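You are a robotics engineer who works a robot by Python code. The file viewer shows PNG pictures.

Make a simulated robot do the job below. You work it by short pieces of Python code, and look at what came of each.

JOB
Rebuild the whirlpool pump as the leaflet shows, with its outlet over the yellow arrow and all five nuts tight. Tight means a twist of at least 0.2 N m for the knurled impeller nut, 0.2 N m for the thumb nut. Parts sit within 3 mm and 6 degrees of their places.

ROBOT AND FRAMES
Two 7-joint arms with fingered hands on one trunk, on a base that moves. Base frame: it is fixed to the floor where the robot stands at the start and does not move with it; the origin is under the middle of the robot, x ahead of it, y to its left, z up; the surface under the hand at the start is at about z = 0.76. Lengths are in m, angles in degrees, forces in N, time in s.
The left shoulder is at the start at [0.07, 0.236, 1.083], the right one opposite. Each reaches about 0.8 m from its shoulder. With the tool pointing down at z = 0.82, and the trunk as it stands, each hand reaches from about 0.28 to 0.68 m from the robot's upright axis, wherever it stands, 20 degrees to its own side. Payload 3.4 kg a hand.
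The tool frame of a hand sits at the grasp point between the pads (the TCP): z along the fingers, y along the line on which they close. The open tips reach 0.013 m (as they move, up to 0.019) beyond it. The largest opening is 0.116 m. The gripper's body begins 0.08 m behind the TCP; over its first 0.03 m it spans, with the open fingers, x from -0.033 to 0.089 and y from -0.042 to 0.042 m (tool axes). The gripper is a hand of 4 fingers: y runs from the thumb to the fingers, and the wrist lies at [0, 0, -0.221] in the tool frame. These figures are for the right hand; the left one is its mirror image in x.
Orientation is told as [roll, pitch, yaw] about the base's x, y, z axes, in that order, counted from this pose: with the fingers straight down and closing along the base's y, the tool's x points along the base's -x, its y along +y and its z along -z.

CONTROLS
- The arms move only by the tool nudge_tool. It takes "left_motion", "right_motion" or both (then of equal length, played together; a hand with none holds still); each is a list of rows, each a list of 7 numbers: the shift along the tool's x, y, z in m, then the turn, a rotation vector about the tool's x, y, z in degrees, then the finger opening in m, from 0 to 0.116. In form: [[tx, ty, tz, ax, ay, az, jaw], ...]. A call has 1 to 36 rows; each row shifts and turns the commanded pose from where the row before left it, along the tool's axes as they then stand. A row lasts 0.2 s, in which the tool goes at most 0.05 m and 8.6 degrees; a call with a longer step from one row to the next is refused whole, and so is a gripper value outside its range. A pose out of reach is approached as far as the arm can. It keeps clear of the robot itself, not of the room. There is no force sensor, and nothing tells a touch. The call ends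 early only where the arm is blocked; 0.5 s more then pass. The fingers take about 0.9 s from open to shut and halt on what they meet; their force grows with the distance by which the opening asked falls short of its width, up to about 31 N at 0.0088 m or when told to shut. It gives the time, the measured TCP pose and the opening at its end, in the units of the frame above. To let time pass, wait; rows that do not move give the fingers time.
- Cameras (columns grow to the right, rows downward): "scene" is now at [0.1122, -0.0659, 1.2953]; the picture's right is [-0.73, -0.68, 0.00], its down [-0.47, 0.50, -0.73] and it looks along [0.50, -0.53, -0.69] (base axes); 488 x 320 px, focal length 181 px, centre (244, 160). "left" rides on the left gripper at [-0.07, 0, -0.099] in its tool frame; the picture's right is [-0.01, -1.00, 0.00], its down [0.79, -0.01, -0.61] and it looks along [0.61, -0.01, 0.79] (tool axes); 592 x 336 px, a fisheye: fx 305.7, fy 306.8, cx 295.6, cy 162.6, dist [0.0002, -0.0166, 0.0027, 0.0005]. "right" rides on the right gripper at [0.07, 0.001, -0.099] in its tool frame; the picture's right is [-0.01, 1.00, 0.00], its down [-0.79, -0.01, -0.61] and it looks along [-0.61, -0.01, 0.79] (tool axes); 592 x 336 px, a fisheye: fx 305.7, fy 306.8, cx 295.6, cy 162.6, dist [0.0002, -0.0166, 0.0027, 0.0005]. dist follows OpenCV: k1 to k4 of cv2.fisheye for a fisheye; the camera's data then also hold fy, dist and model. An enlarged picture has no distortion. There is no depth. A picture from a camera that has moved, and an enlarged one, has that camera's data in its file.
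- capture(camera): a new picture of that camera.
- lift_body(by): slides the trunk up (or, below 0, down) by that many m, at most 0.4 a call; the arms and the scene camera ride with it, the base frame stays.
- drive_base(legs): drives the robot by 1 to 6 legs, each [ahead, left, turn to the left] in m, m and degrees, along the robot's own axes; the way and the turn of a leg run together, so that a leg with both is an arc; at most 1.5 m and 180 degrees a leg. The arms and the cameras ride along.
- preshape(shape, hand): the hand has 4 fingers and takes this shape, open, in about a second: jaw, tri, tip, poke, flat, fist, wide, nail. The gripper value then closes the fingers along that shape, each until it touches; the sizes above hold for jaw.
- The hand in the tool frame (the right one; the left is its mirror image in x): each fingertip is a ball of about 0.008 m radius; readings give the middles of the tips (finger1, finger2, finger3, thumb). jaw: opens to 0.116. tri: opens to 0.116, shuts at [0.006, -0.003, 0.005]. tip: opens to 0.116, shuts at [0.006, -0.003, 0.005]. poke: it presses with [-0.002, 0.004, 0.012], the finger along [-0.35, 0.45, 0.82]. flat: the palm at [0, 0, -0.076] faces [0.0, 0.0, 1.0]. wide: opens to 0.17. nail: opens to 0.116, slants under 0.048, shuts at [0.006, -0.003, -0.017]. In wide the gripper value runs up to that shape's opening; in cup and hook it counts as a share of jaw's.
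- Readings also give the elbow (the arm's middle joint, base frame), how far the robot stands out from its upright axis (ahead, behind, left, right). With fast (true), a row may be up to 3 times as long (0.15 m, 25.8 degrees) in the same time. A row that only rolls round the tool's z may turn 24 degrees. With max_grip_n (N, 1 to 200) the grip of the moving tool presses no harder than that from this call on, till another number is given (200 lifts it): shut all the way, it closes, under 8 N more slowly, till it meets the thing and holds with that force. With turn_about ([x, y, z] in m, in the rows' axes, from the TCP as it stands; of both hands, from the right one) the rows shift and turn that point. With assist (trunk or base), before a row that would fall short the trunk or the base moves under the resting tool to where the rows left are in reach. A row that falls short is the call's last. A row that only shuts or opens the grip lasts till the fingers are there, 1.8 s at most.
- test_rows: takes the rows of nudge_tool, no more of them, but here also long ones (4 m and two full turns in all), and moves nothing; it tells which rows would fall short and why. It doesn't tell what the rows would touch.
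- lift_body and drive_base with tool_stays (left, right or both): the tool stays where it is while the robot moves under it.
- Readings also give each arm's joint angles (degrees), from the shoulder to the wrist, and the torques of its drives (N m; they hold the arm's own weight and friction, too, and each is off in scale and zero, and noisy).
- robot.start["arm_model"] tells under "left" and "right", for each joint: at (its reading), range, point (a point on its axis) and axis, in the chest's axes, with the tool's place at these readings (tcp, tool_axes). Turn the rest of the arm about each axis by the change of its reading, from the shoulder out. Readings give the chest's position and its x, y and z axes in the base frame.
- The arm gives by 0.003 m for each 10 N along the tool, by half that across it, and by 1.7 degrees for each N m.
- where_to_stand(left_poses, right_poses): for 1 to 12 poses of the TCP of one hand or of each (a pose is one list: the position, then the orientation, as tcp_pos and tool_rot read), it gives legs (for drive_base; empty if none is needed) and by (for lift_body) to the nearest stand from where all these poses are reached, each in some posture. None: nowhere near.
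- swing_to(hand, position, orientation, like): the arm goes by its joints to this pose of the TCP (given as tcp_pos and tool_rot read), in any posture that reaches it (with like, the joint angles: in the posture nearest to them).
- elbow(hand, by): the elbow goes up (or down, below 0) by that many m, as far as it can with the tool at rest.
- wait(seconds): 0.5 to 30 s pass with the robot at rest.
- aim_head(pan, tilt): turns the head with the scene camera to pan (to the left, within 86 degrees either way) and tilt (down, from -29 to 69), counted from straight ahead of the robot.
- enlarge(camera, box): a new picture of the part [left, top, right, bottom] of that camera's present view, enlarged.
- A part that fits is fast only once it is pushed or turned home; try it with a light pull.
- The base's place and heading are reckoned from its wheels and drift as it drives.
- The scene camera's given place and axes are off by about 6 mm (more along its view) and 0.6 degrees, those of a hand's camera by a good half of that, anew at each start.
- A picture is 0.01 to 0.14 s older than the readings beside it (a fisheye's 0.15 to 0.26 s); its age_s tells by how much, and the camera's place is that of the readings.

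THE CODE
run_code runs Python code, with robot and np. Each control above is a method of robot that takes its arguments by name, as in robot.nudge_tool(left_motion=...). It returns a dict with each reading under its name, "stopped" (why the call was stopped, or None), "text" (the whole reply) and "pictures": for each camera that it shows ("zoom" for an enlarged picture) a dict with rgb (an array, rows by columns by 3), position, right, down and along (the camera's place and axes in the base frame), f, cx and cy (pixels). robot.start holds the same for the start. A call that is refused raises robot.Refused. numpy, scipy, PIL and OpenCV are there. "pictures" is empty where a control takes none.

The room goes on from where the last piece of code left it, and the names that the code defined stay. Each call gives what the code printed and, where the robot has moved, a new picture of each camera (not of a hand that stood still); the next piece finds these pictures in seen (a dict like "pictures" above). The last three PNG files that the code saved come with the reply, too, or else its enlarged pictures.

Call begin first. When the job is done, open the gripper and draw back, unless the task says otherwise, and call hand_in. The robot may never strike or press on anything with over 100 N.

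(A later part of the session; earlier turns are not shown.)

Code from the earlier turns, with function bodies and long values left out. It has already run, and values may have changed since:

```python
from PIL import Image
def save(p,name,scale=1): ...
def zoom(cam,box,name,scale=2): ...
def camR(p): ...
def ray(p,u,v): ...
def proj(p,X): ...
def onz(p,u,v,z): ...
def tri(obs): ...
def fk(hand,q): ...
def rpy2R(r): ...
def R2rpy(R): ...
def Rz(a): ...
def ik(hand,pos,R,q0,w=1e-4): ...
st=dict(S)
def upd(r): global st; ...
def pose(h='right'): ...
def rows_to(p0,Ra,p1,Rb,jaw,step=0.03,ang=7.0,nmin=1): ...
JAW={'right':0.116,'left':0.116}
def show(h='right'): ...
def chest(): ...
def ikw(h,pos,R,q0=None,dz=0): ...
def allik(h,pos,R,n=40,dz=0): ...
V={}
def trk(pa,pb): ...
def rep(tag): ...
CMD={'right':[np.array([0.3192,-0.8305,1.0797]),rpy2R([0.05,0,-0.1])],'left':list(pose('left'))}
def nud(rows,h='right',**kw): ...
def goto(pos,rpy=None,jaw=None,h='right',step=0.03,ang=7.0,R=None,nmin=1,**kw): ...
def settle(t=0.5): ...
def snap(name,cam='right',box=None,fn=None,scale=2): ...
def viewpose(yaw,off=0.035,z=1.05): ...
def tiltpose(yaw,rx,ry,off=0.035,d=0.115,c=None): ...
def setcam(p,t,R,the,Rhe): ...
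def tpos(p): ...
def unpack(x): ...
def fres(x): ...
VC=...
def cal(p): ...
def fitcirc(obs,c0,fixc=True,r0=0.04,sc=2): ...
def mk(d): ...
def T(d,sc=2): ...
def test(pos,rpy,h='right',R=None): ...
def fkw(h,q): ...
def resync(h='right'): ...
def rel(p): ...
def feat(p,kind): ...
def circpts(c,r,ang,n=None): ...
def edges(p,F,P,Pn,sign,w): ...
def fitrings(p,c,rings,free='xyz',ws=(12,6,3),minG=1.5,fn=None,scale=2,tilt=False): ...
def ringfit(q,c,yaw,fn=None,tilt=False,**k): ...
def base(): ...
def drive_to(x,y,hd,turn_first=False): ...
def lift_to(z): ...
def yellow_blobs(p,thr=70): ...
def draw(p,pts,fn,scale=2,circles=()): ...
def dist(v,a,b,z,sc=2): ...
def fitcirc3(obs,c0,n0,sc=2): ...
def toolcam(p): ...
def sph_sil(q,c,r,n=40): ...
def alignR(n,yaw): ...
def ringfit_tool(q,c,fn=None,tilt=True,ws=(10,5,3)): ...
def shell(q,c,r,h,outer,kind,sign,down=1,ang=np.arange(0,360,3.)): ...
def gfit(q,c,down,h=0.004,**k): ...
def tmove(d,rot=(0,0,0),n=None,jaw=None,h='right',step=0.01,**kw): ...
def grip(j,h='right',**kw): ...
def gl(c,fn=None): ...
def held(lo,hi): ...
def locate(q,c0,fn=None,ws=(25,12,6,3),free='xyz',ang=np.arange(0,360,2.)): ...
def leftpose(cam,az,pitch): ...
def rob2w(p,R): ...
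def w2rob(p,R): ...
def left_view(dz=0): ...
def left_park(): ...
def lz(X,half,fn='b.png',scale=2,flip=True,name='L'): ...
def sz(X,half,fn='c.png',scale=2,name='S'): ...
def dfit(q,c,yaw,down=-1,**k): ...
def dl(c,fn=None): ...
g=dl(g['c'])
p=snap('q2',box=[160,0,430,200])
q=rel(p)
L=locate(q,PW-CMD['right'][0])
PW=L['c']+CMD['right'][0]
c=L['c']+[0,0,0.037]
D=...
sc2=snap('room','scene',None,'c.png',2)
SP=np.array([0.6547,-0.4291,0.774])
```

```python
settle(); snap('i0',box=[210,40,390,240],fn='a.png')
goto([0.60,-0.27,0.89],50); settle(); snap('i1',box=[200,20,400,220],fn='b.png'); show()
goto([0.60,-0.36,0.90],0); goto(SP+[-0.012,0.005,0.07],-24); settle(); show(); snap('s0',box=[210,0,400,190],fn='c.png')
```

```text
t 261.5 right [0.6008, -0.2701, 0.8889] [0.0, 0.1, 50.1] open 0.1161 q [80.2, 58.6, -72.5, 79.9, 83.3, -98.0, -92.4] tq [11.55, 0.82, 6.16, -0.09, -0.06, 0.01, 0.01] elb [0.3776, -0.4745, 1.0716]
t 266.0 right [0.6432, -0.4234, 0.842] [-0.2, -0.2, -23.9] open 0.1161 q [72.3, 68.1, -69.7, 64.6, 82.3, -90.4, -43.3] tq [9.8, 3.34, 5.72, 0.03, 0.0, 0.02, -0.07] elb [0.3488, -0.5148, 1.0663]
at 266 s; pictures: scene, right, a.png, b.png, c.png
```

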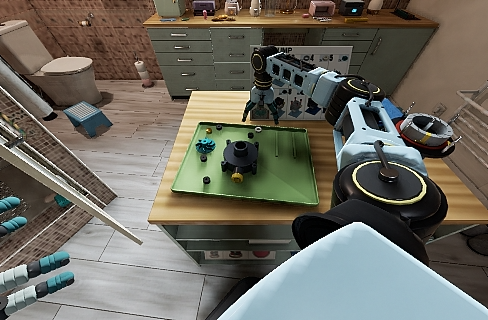

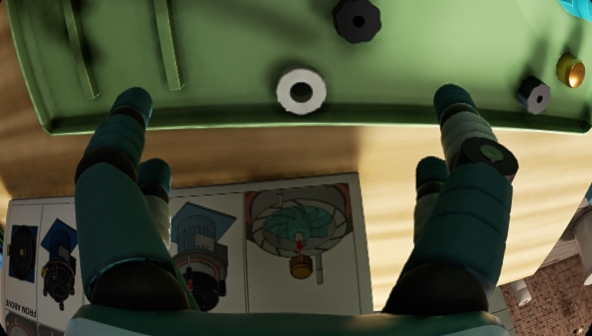

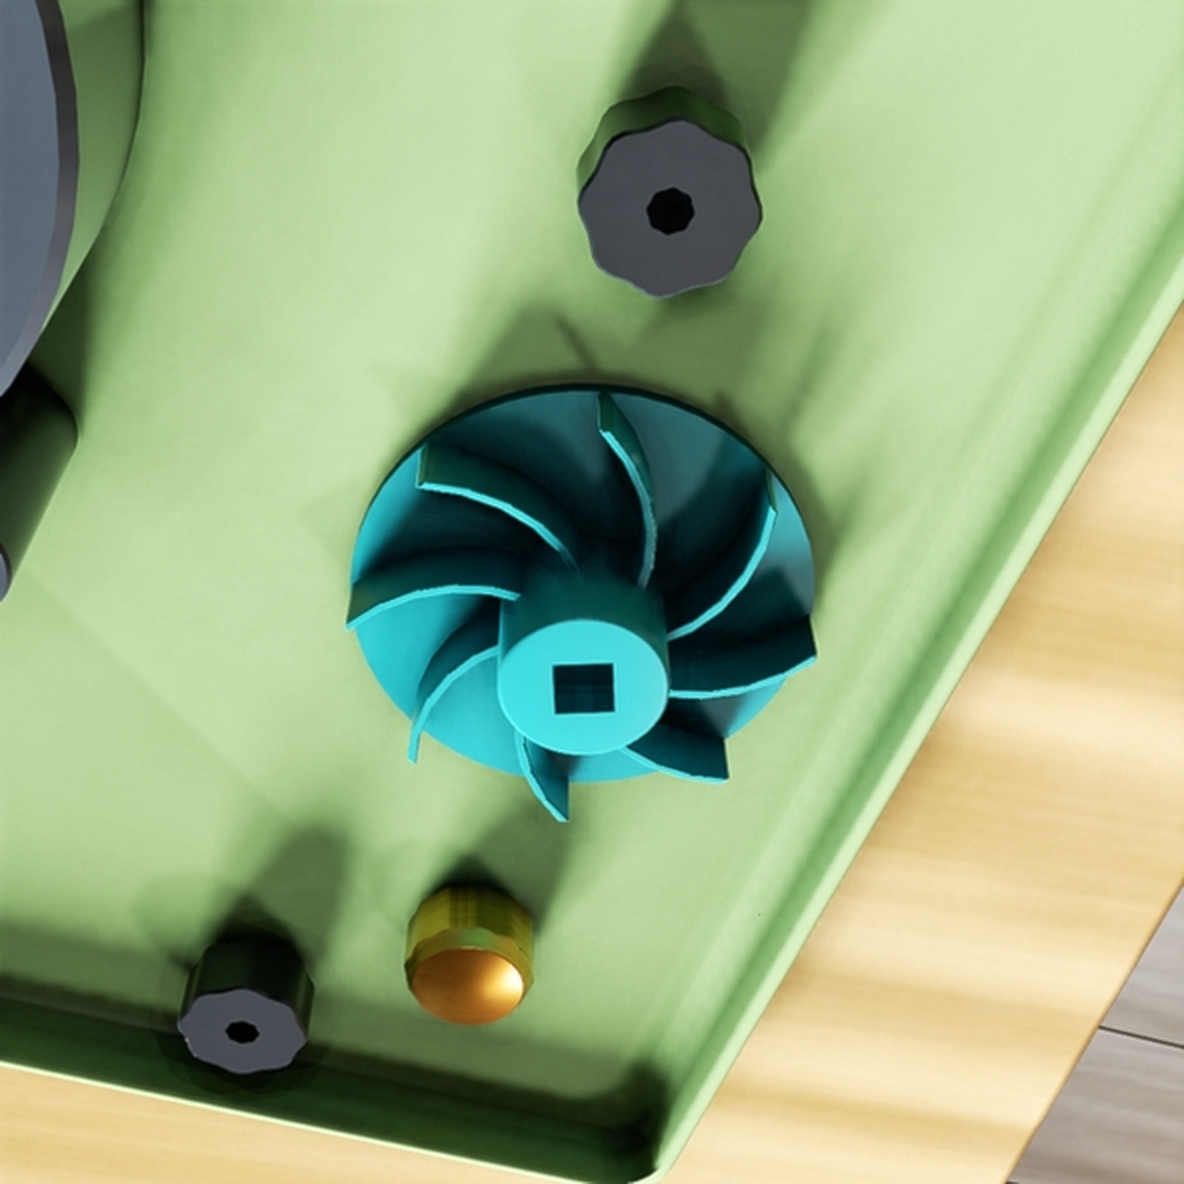

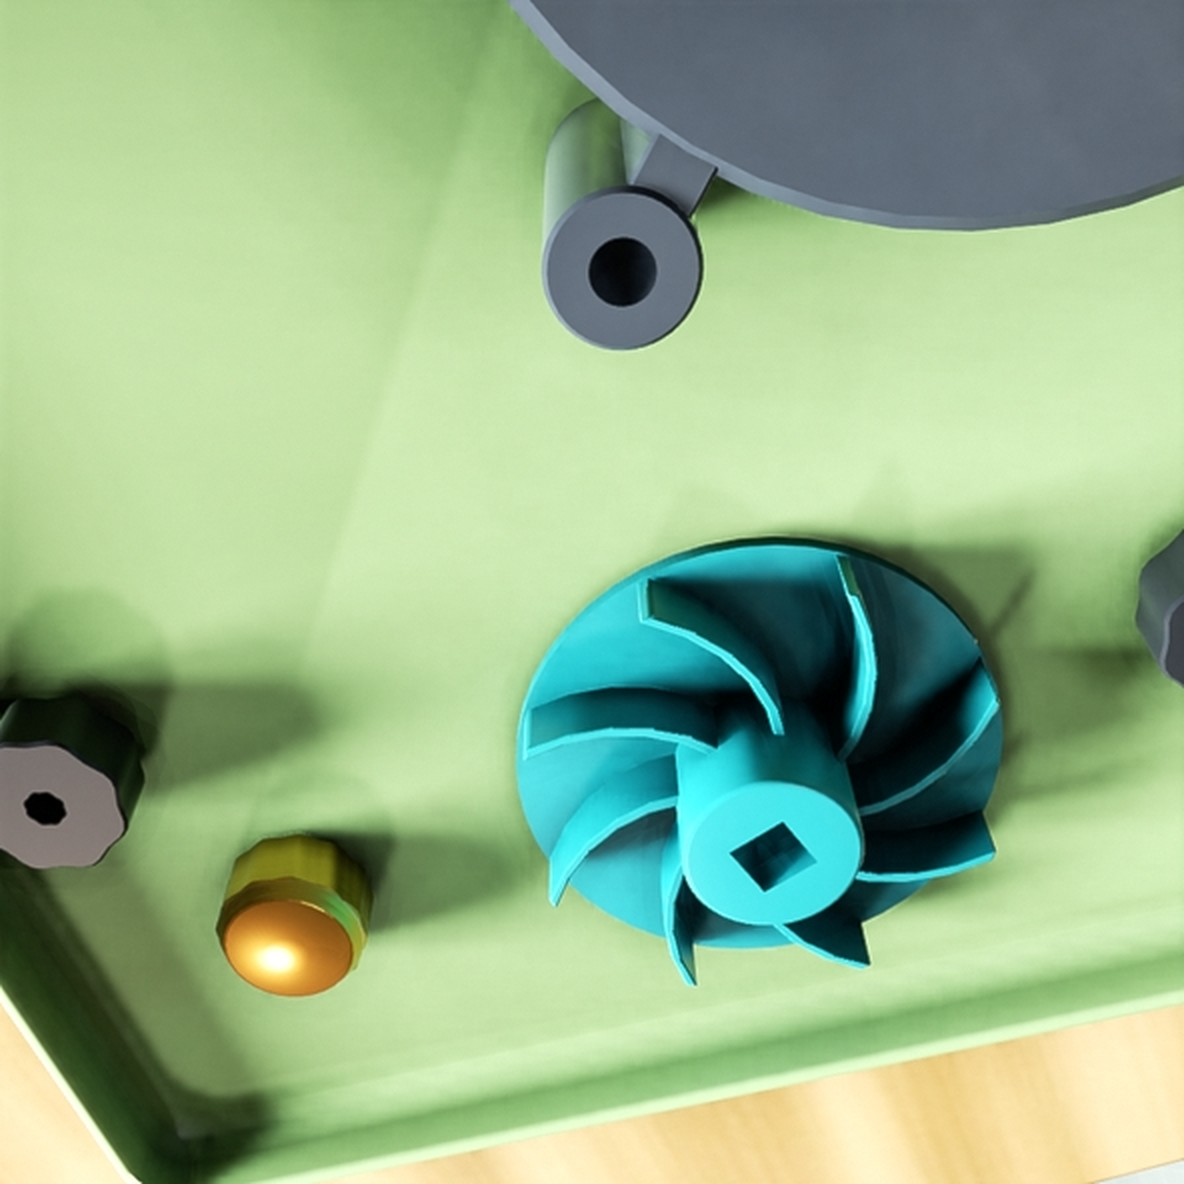

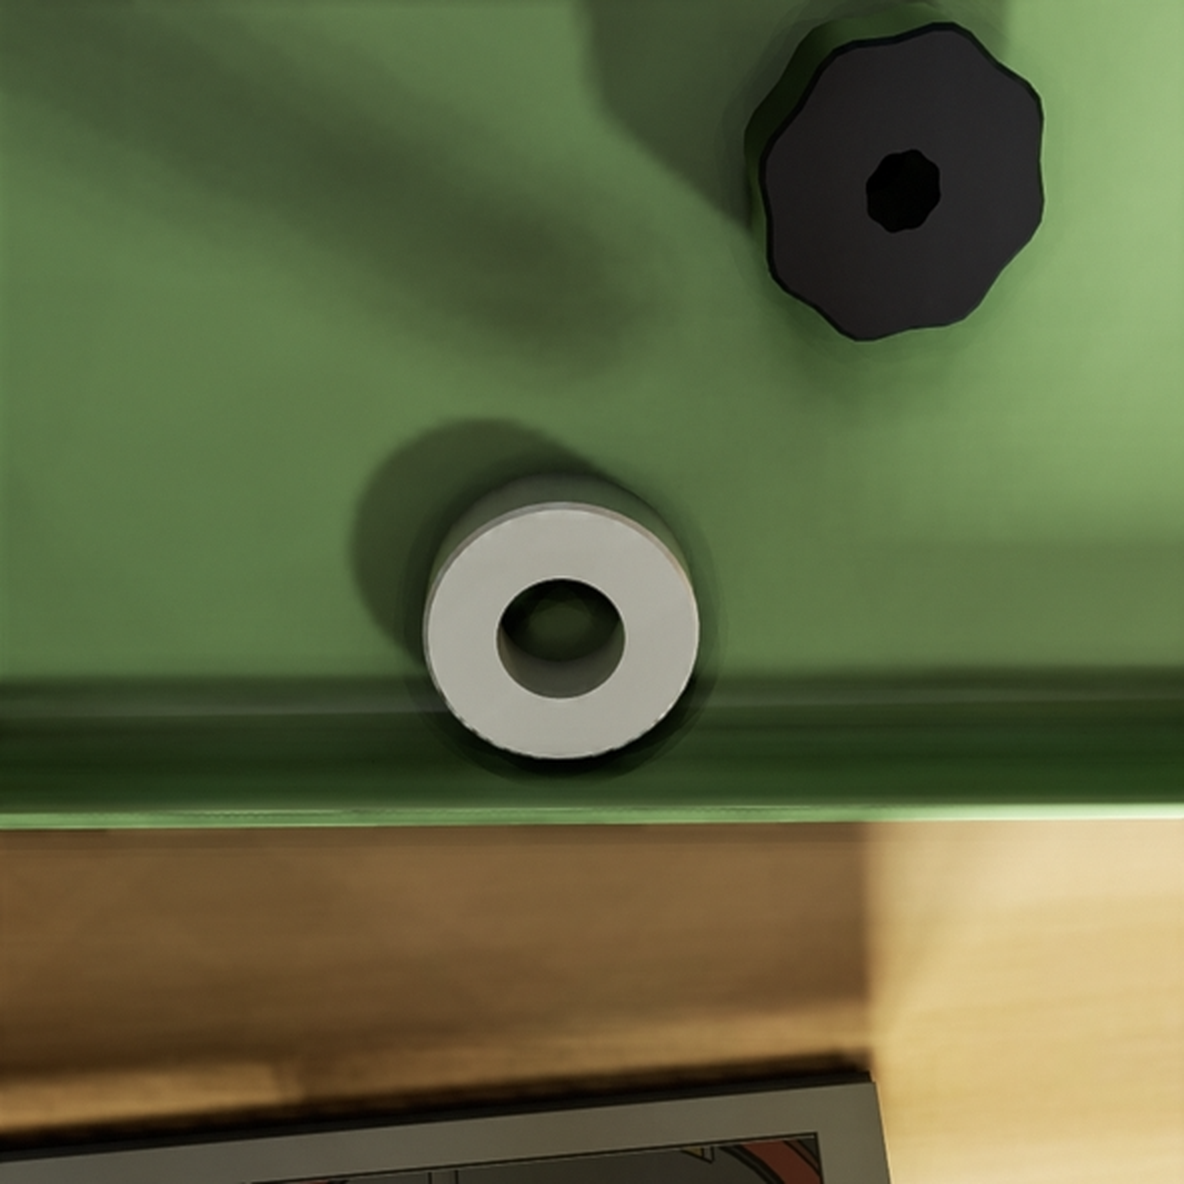

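```python
goto(SP+[-0.0,-0.05,0.07],45); settle(); snap('s1',box=[200,30,400,230],fn='a.png')
for v in ('i0','i1','s0','s1'): VC[v]=cal(V[v])
print('imp hub',T({'i0':(583,688),'i1':(774,857)})); zi=T({'i0':(583,688),'i1':(774,857)})[0][2]
print('hub dia',dist('i0',(498,688),(669,688),zi),dist('i1',(687,865),(863,850),zi))
sq0=[onz(VC['i0'],u/2,v/2,zi) for u,v in [(552,665),(613,663),(614,711),(554,714)]]; sq1=[onz(VC['i1'],u/2,v/2,zi) for u,v in [(730,853),(782,821),(819,858),(766,892)]]
for sq in (sq0,sq1): print([ (round(np.linalg.norm(sq[i]-sq[i-1]),4),round(np.degrees(np.arctan2(*(sq[i]-sq[i-1])[1::-1])),1)) for i in range(4)])
print('disc',fitcirc(mk({'i0':[(351,585),(590,391),(815,580),(590,783)],'i1':[(517,760),(780,546),(1002,740),(750,947)]}),np.array([0.62,-0.2,0.768]),False,0.04))
print('vane tips',T({'i0':(564,820),'i1':(555,904)}),T({'i0':(725,780),'i1':(692,984)}))
print('brass',T({'i0':(469,987),'i1':(288,949)})); zb=T({'i0':(469,987),'i1':(288,949)})[0][2]
print('brass dia',dist('i0',(405,975),(535,975),zb-0.003),dist('i1',(217,925),(366,935),zb-0.003),'top',dist('i0',(412,987),(526,987),zb))
print('nutC',T({'i0':(242,1031),'i1':(45,808)}))
print('nut dia',dist('i0',(578,208),(763,213),0.783),'lug',dist('i1',(543,270),(703,270),0.81),'lug hole',dist('i1',(589,272),(657,272),0.81))
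```

```text
imp hub (array([ 0.6275, -0.1862,  0.7948]), 0.0001)
hub dia 0.02742852917488818 0.0268885987774236
[(np.float64(0.0098), np.float64(176.5)), (np.float64(0.0097), np.float64(87.1)), (np.float64(0.0095), np.float64(-3.2)), (np.float64(0.0097), np.float64(-91.6))]
[(np.float64(0.0098), np.float64(-91.8)), (np.float64(0.0096), np.float64(178.9)), (np.float64(0.0094), np.float64(91.3)), (np.float64(0.0101), np.float64(1.0))]
disc (array([ 0.7696,  0.0399,  0.6278, -0.186 ]), np.float64(0.0002132407052432006))
vane tips (array([ 0.6662, -0.1927,  0.7818]), 0.0) (array([ 0.6598, -0.1634,  0.7814]), 0.0001)
brass (array([ 0.7069, -0.2151,  0.7825]), 0.0001)
brass dia 0.025647449468021142 0.025412323888038064 top 0.02234038113802131
nutC (array([ 0.7134, -0.2613,  0.7843]), 0.0002)
nut dia 0.025776514729069853 lug 0.01765607626741139 lug hole 0.007509439005574445
at 269 s; pictures: scene, right, a.png
```

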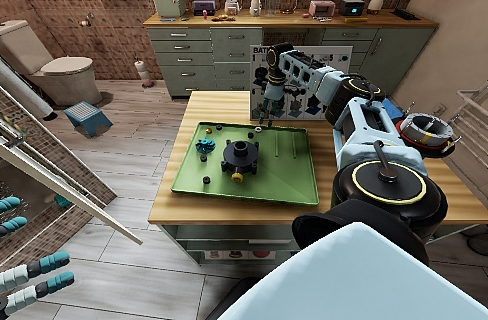

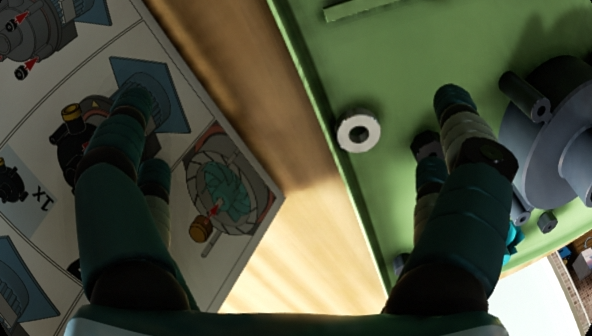

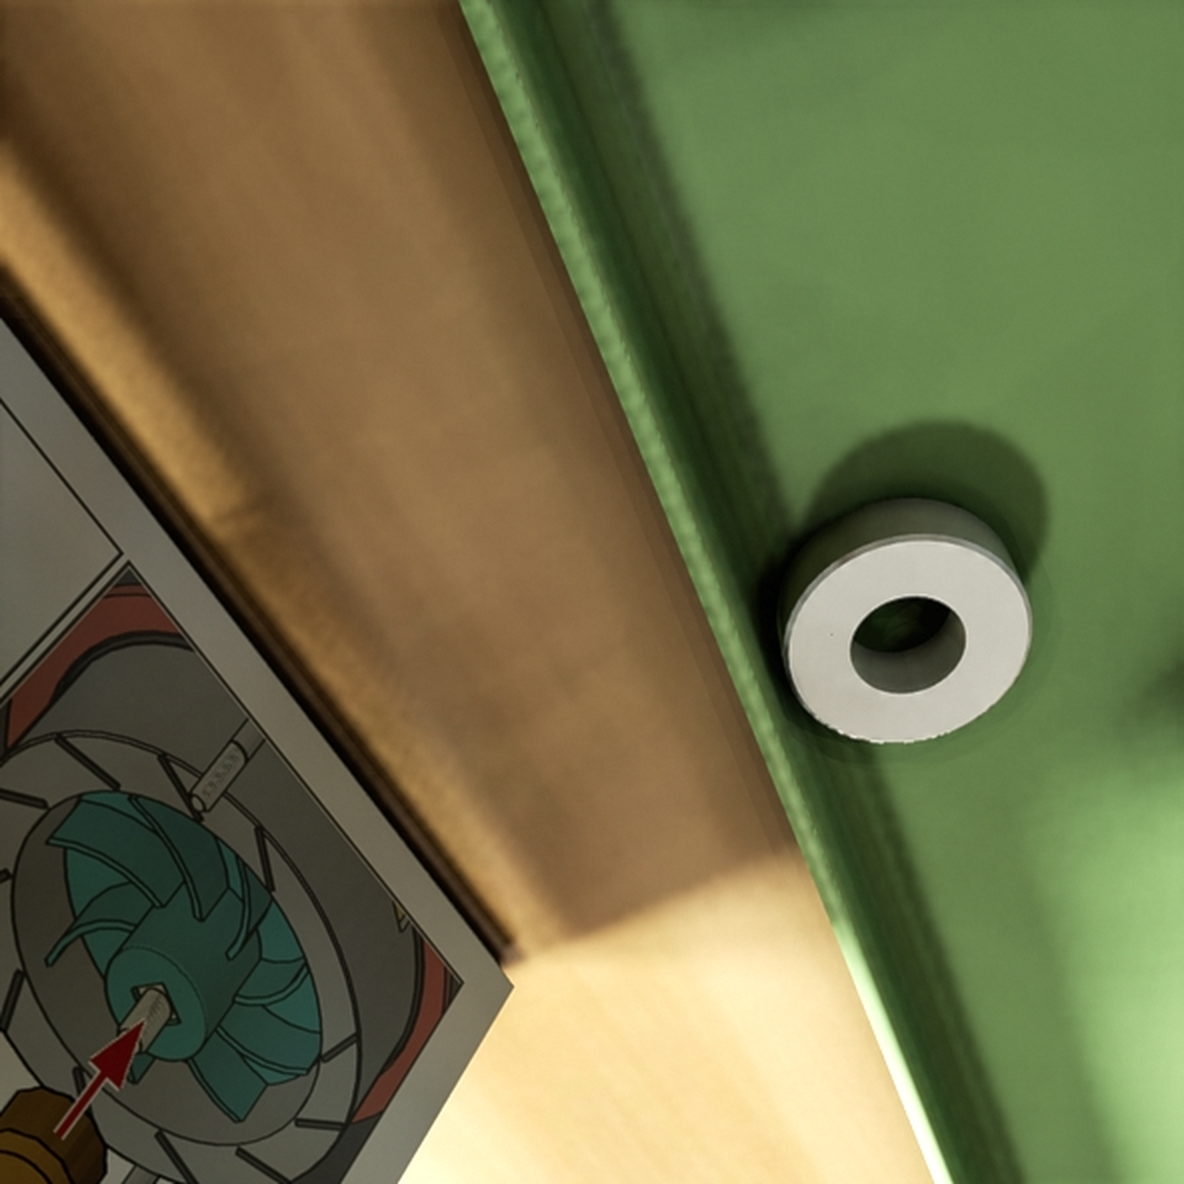

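```python
X,e=T({'s0':(561,639),'s1':(908,644)}); print(X,e); SP=X
print('dia',dist('s0',(424,632),(700,632),X[2]),'hole',dist('s0',(497,638),(625,638),X[2]))
for z in (0.763,0.764,0.765,0.766): print(z,[round(np.linalg.norm((onz(VC[v],u/2,w/2,z)-X)[:2]),4) for v,u,w in (('s0',563,475),('s1',905,497))],[round(np.linalg.norm((onz(VC[v],u/2,w/2,z)-X)[:2]),4) for v,u,w in (('s0',562,662),('s1',900,651))])
for z in (0.776,0.778,0.78):
    a,b=onz(VC['s0'],0,814/2,z),onz(VC['s0'],592,804/2,z); c,d=onz(VC['s1'],490/2,0,z),onz(VC['s1'],955/2,592,z)
    f=lambda a,b:(round(np.degrees(np.arctan2(*(b-a)[1::-1])),1),round(np.cross((b-a)/np.linalg.norm(b-a),X-a)[2],4)); print(z,f(a,b),f(c,d))
print('nutD',onz(VC['s0'],903/2,190/2,0.784),'leaf corner',T({'s0':(873,1083),'s1':(514,986)}))
goto(SP+[-0.03,0.0,0.08],-24); show()
```

```text
[ 0.6519 -0.4228  0.7769] 0.0001
dia 0.029737113052784907 hole 0.013824142743207852
0.763 [np.float64(0.013), np.float64(0.0124)] [np.float64(0.0092), np.float64(0.0103)]
0.764 [np.float64(0.0134), np.float64(0.0129)] [np.float64(0.0088), np.float64(0.0096)]
0.765 [np.float64(0.0137), np.float64(0.0134)] [np.float64(0.0083), np.float64(0.0089)]
0.766 [np.float64(0.0141), np.float64(0.0139)] [np.float64(0.0078), np.float64(0.0083)]
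0.776 (np.float64(66.4), np.float64(0.0216)) (np.float64(66.4), np.float64(0.0187))
0.778 (np.float64(66.4), np.float64(0.0204)) (np.float64(66.4), np.float64(0.0185))
0.78 (np.float64(66.4), np.float64(0.0193)) (np.float64(66.4), np.float64(0.0182))
nutD [ 0.6224 -0.3772  0.784 ] leaf corner (array([ 0.7333, -0.4114,  0.7684]), 0.0002)
t 271.5 right [0.6232, -0.4223, 0.8549] [-0.1, -0.4, -24.2] open 0.1161 q [69.0, 72.7, -65.8, 73.4, 82.7, -91.8, -39.0] tq [8.83, 4.22, 5.87, -0.43, 0.06, 0.04, 0.05] elb [0.3357, -0.5325, 1.0729]
at 272 s; pictures: scene, right
```

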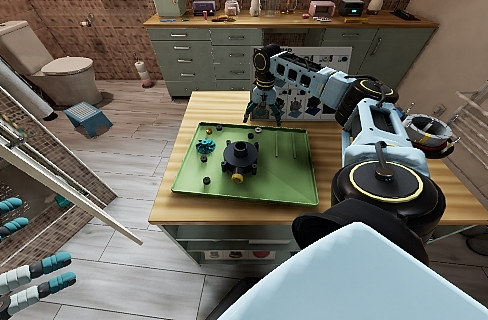

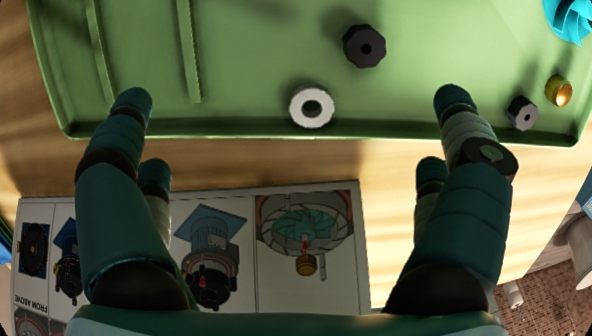

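```python
goto([0.55,-0.36,0.95],-35); goto([0.47,-0.22,1.03],-50); settle(); show()
ims=[]
for sh,js in (('jaw',(0.03,0.008)),('nail',(0.048,0.03,0.015,0.0))):
    upd(robot.preshape(shape=sh,hand='right'))
    for j in js:
        grip(j,max_grip_n=5); pp=lz(CMD['right'][0]+[0,0,0.015],0.055,None); ims.append(pp['rgb'][::-1,::-1])
Image.fromarray(np.vstack([np.hstack(ims[:3]),np.hstack(ims[3:])])).save('a.png'); print(pp['position'],pp['f'])
```

```text
t 275.3 right [0.4709, -0.2189, 1.0282] [-0.1, -0.2, -50.0] open 0.1161 q [101.8, 59.9, -75.4, 103.9, 102.3, -112.4, 34.8] tq [9.92, -0.91, 5.85, -1.44, -0.01, -0.02, -0.05] elb [0.3697, -0.481, 1.1294]
opening 0.0289 [[0.0187, 0.0228, 0.0051], [-0.0199, 0.0225, 0.0045], [-0.0186, -0.0233, 0.0049], [0.0179, -0.0226, 0.0056]]
opening 0.0086 [[0.0186, 0.012, 0.0049], [-0.0191, 0.0121, 0.0045], [-0.0188, -0.0119, 0.0044], [0.0188, -0.0118, 0.0041]]
opening 0.0484 [[0.0186, 0.0295, -0.014], [-0.0191, 0.0292, -0.0137], [-0.0189, -0.028, -0.0139], [0.0189, -0.0294, -0.0129]]
opening 0.0302 [[0.0185, 0.0231, -0.0172], [-0.0195, 0.0223, -0.0171], [-0.0194, -0.023, -0.0177], [0.0185, -0.0236, -0.0172]]
opening 0.0143 [[0.0185, 0.0158, -0.0166], [-0.0188, 0.0154, -0.017], [-0.0194, -0.0154, -0.017], [0.0191, -0.016, -0.0174]]
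opening 0.0 [[0.0192, 0.0072, -0.0177], [-0.0189, 0.0061, -0.017], [-0.0185, -0.0056, -0.018], [0.019, -0.0053, -0.0176]]
[0.1537 0.1482 1.0369] 2208.4
at 289 s; pictures: scene, right, a.png
```

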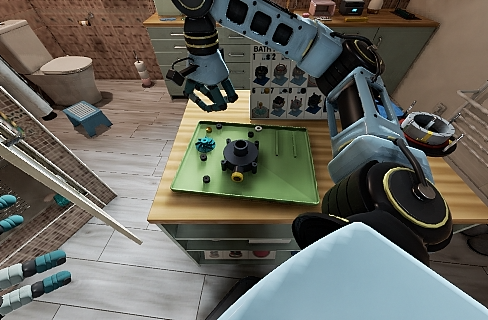

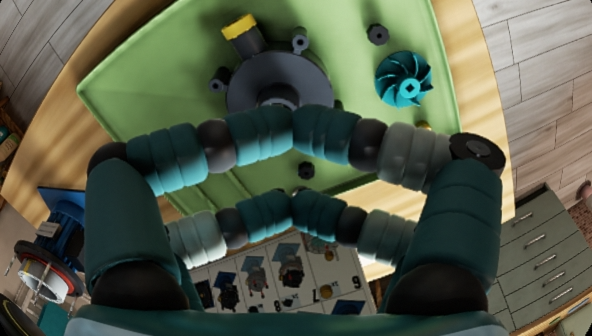

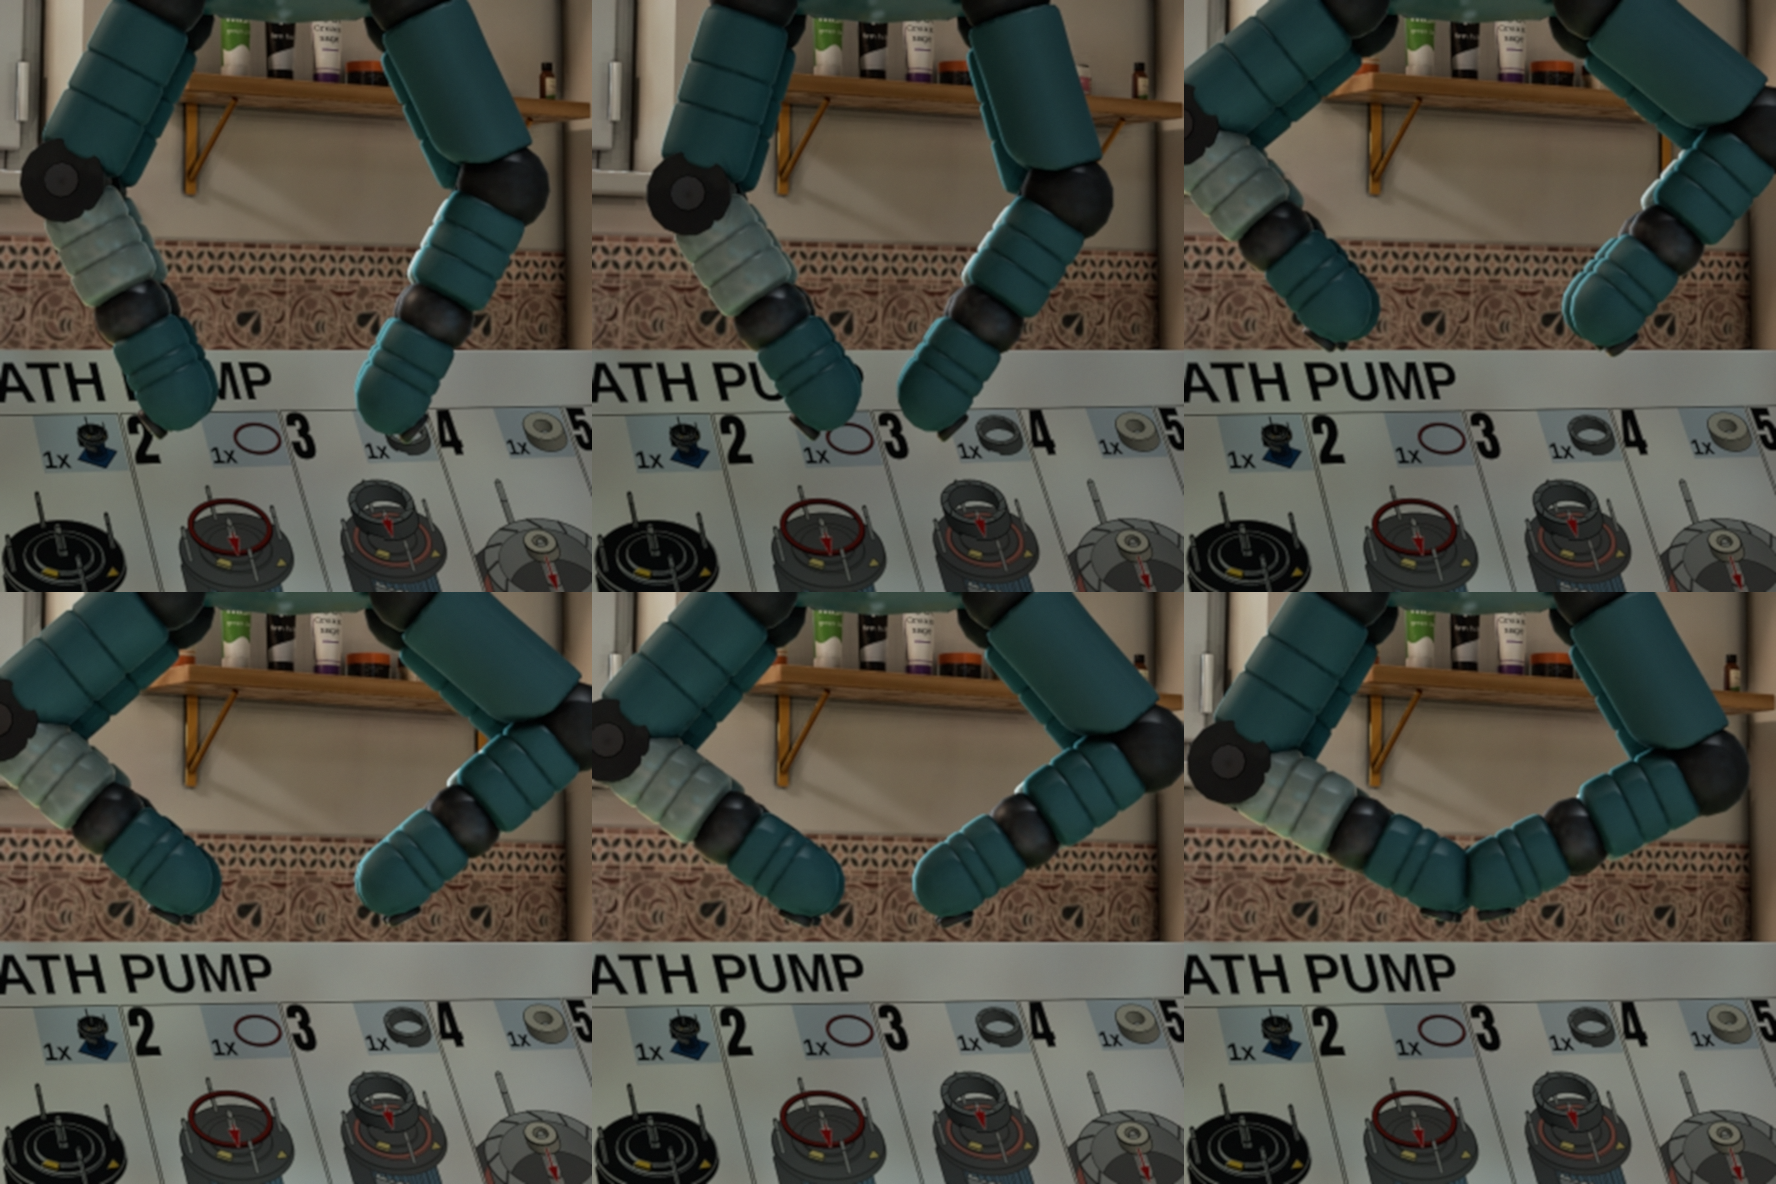

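```python
upd(robot.preshape(shape='jaw',hand='right')); JAW['right']=0.116
goto([0.55,-0.36,0.93],-30,jaw=0.042)
Rs=rpy2R([0,0,-23.6]); tg=SP-Rs@np.array([0.019,0,0])
goto([tg[0],tg[1],0.86],R=Rs); goto([tg[0],tg[1],0.805],R=Rs,step=0.015); settle(); show()
def sfit(c,fn=None,tilt=False,ws=(25,12,5,3),box=[235,30,355,150]):
    p=snap('sp',box=box); q=toolcam(p); c=np.array(c,float)
    g=fitrings(q,c,[(0.0069,0,np.arange(0,360,4.),'gray',1),(0.0147,0,np.arange(90,271,4.),'gray',-1)],ws=ws,minG=4,tilt=tilt,fn=fn); print(g['c'],g['tilt'],g['n'],round(g['med'],2),st['right_opening']); return g
g=sfit([0.019,0,0.028],'a.png',box=[230,0,360,130])
```

```text
t 296.7 right [0.6722, -0.4294, 0.8033] [0.1, -0.1, -23.8] open 0.0408 q [75.9, 59.9, -79.4, 47.4, 85.9, -83.8, -51.6] tq [10.85, 3.16, 4.59, -0.32, -0.01, 0.04, 0.0] elb [0.3684, -0.4776, 1.0595]
[0.0216 0.0002 0.0263] [0. 0.] 124 0.17 0.0408
at 297 s; pictures: scene, right, a.png
```

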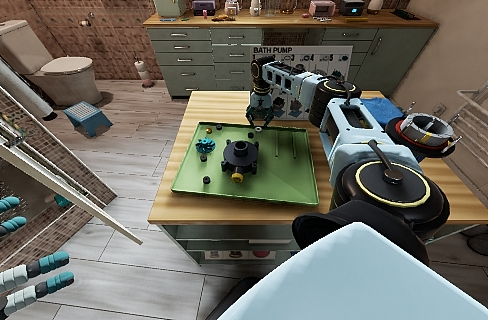

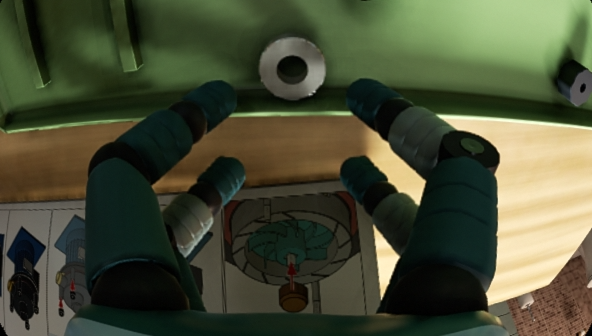

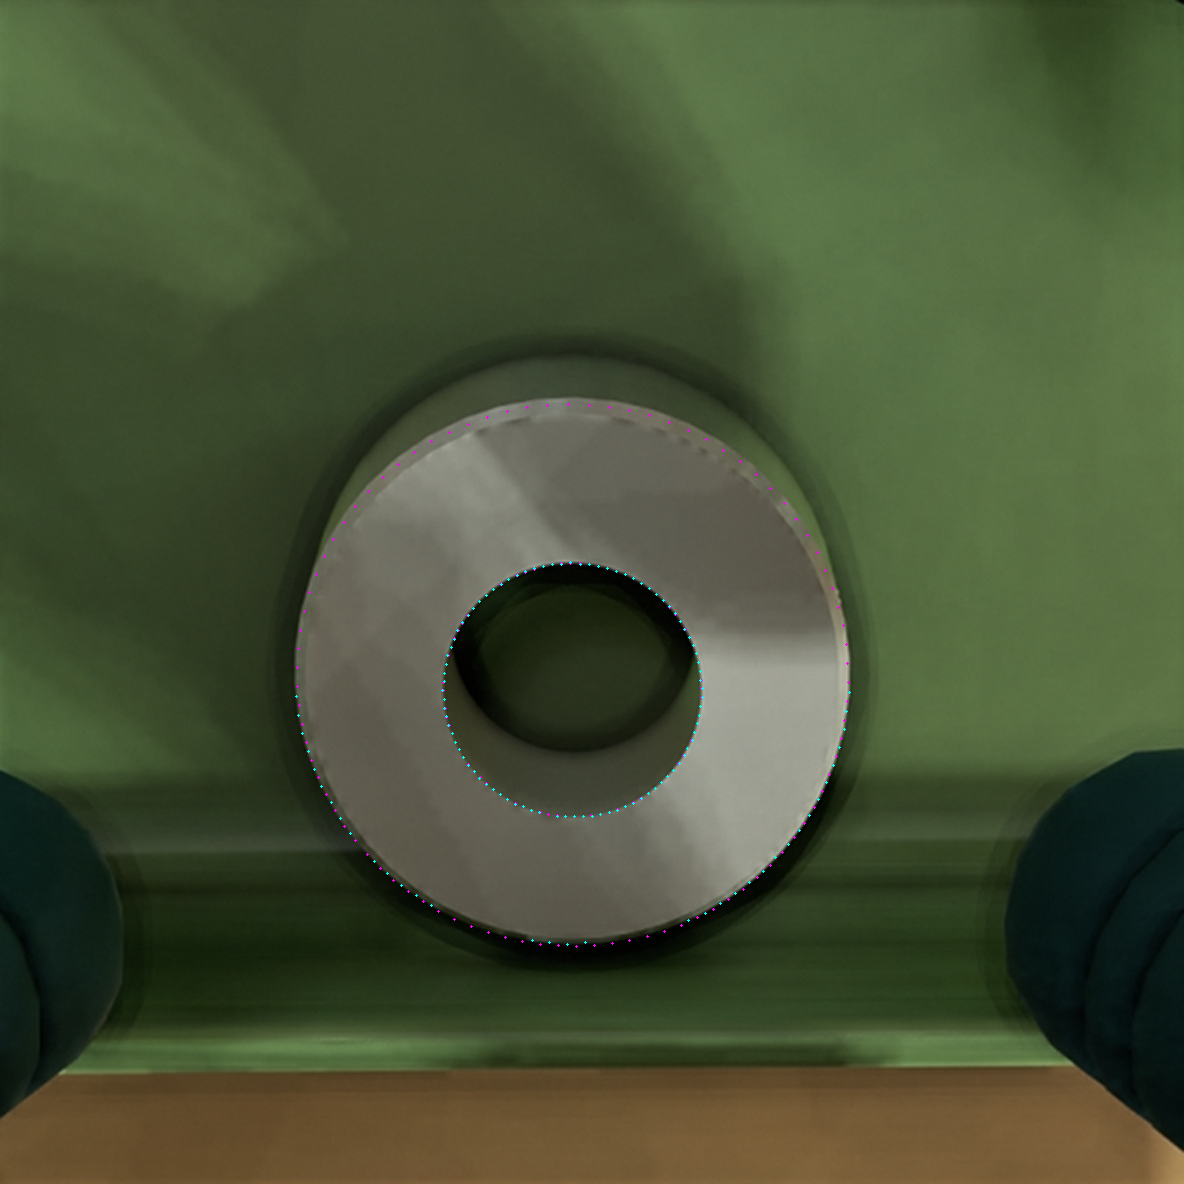

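```python
tmove([0.0026,0.0002,0.017],step=0.006); settle(); g=sfit([0.019,0,0.009]); print(st['right_fingertips'])
for i in range(4):
    tmove([0,0,0.0015]); settle(); g=sfit(g['c']-[0,0,0.0015],ws=(12,5,3),fn='a.png'); print('   ',st['right_fingertips'],st['right_joint torques'][:4])
```

```text
[ 0.0179 -0.0008  0.0098] [0. 0.] 130 0.23 0.0408
[[0.0189, 0.0288, 0.0042], [-0.0187, 0.0293, 0.0046], [-0.0194, -0.0288, 0.0046], [0.0191, -0.0295, 0.0054]]
[ 0.0181 -0.0006  0.008 ] [0. 0.] 127 0.26 0.0408
    [[0.0189, 0.0288, 0.0042], [-0.0187, 0.0293, 0.0046], [-0.0194, -0.0288, 0.0046], [0.0191, -0.0295, 0.0054]] [10.95, 2.29, 4.36, -0.88]
[ 0.0182 -0.0009  0.0071] [0. 0.] 127 0.22 0.0408
    [[0.0189, 0.0288, 0.0042], [-0.0187, 0.0293, 0.0046], [-0.0194, -0.0288, 0.0046], [0.0191, -0.0295, 0.0054]] [10.99, 2.43, 4.57, -0.99]
[ 0.0186 -0.0007  0.0054] [0. 0.] 128 0.23 0.0408
    [[0.0189, 0.0288, 0.0042], [-0.0187, 0.0293, 0.0046], [-0.0194, -0.0288, 0.0046], [0.0191, -0.0295, 0.0054]] [10.72, 2.52, 4.72, -1.02]
[ 0.0181 -0.0006  0.0039] [0. 0.] 127 0.22 0.0408
    [[0.0189, 0.0288, 0.0042], [-0.0187, 0.0293, 0.0046], [-0.0194, -0.0288, 0.0046], [0.0191, -0.0295, 0.0054]] [11.0, 2.14, 4.4, -0.94]
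at 303 s; pictures: scene, right, a.png
```

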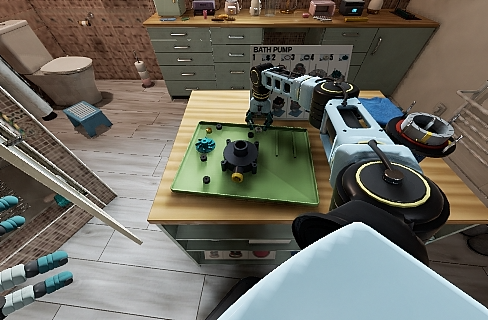

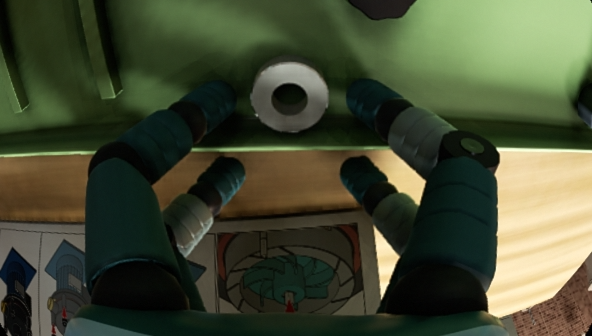

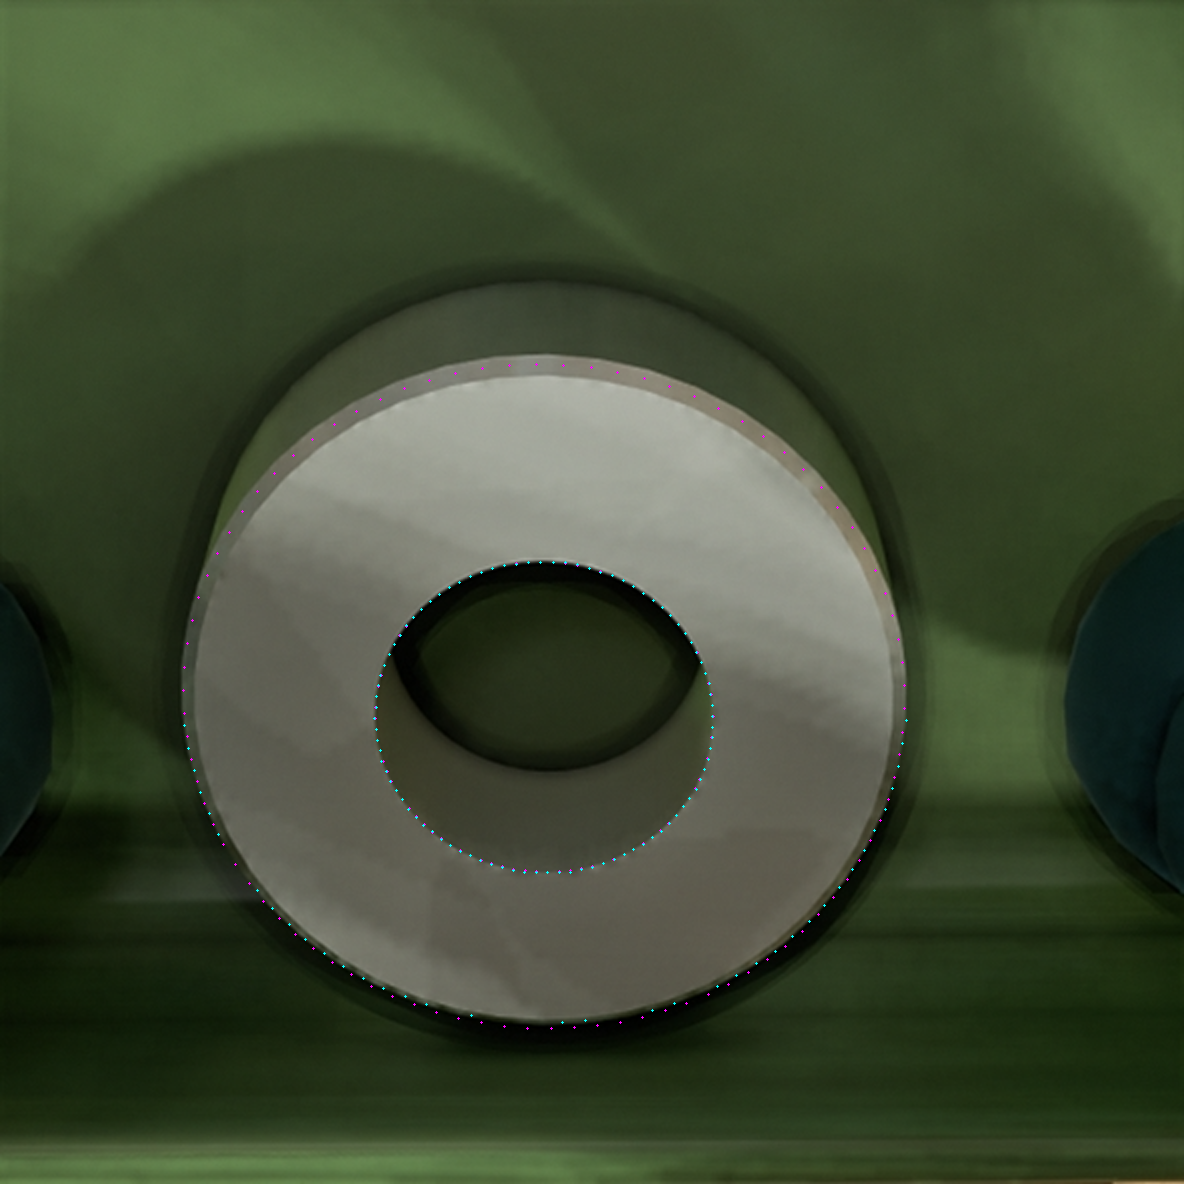

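```python
f0=np.array(st['right_fingertips'])
tmove([-0.0008,-0.0006,0])
for i in range(4):
    tmove([0,0,0.001]); settle(); z0=g['c'][2]; g=sfit(g['c']-[0,0,0.001],ws=(20,10,5,3),fn='a.png'); print('   ',st['right_fingertips'],st['right_joint torques'][:4])
    if np.abs(np.array(st['right_fingertips'])-f0).max()>1e-6 or st['right_joint torques'][0]<10: break
```

```text
[ 0.0185 -0.0003  0.0031] [0. 0.] 127 0.24 0.0408
    [[0.0189, 0.0288, 0.0042], [-0.0187, 0.0293, 0.0046], [-0.0194, -0.0288, 0.0046], [0.0191, -0.0295, 0.0054]] [11.0, 2.33, 4.61, -0.93]
[0.0186 0.0008 0.0022] [0. 0.] 132 0.35 0.0413
    [[0.0184, 0.0289, 0.0034], [-0.0187, 0.0293, 0.0046], [-0.0194, -0.0288, 0.0046], [0.0191, -0.0295, 0.0054]] [10.02, 2.13, 4.13, -0.99]
at 306 s; pictures: scene, a.png
```

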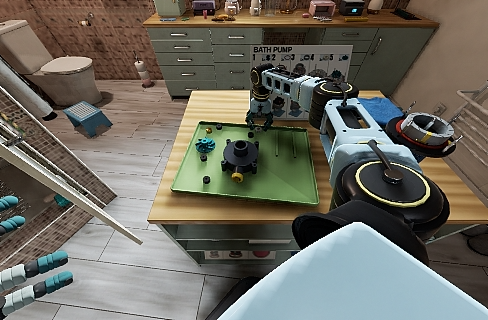

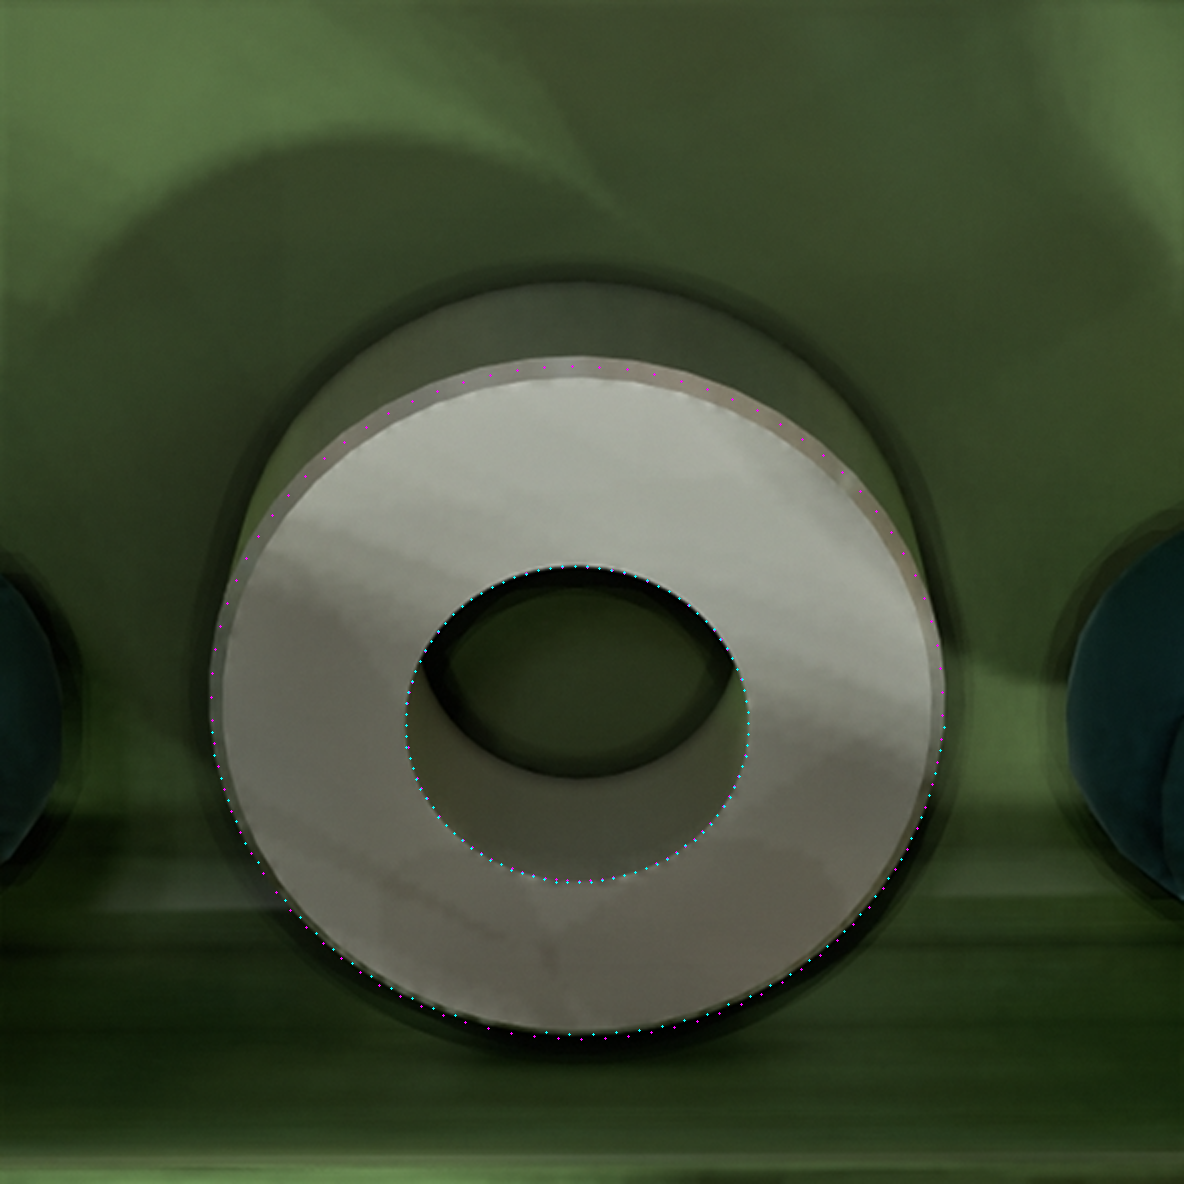

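```python
grip(0.018,max_grip_n=5); g=sfit(g['c'],tilt=True)
tmove([0,0,-0.012],step=0.004); settle(); g=sfit(g['c'],tilt=True); settle(3); g=sfit(g['c'],tilt=True,fn='a.png'); print(st['right_fingertips'])
```

```text
opening 0.0243 [[0.0183, 0.0213, 0.004], [-0.019, 0.0115, 0.0015], [-0.019, -0.0117, 0.0016], [0.0188, -0.0215, 0.0037]]
[0.0187 0.0002 0.0018] [0.5459 1.3754] 117 0.26 0.0243
[0.0187 0.0002 0.0019] [0.8697 1.2742] 112 0.25 0.0241
[0.0187 0.0003 0.0019] [0.9065 1.3205] 114 0.25 0.0241
[[0.0191, 0.0211, 0.0055], [-0.019, 0.0115, 0.0015], [-0.019, -0.0117, 0.0016], [0.0188, -0.0215, 0.0037]]
at 312 s; pictures: scene, right, a.png
```

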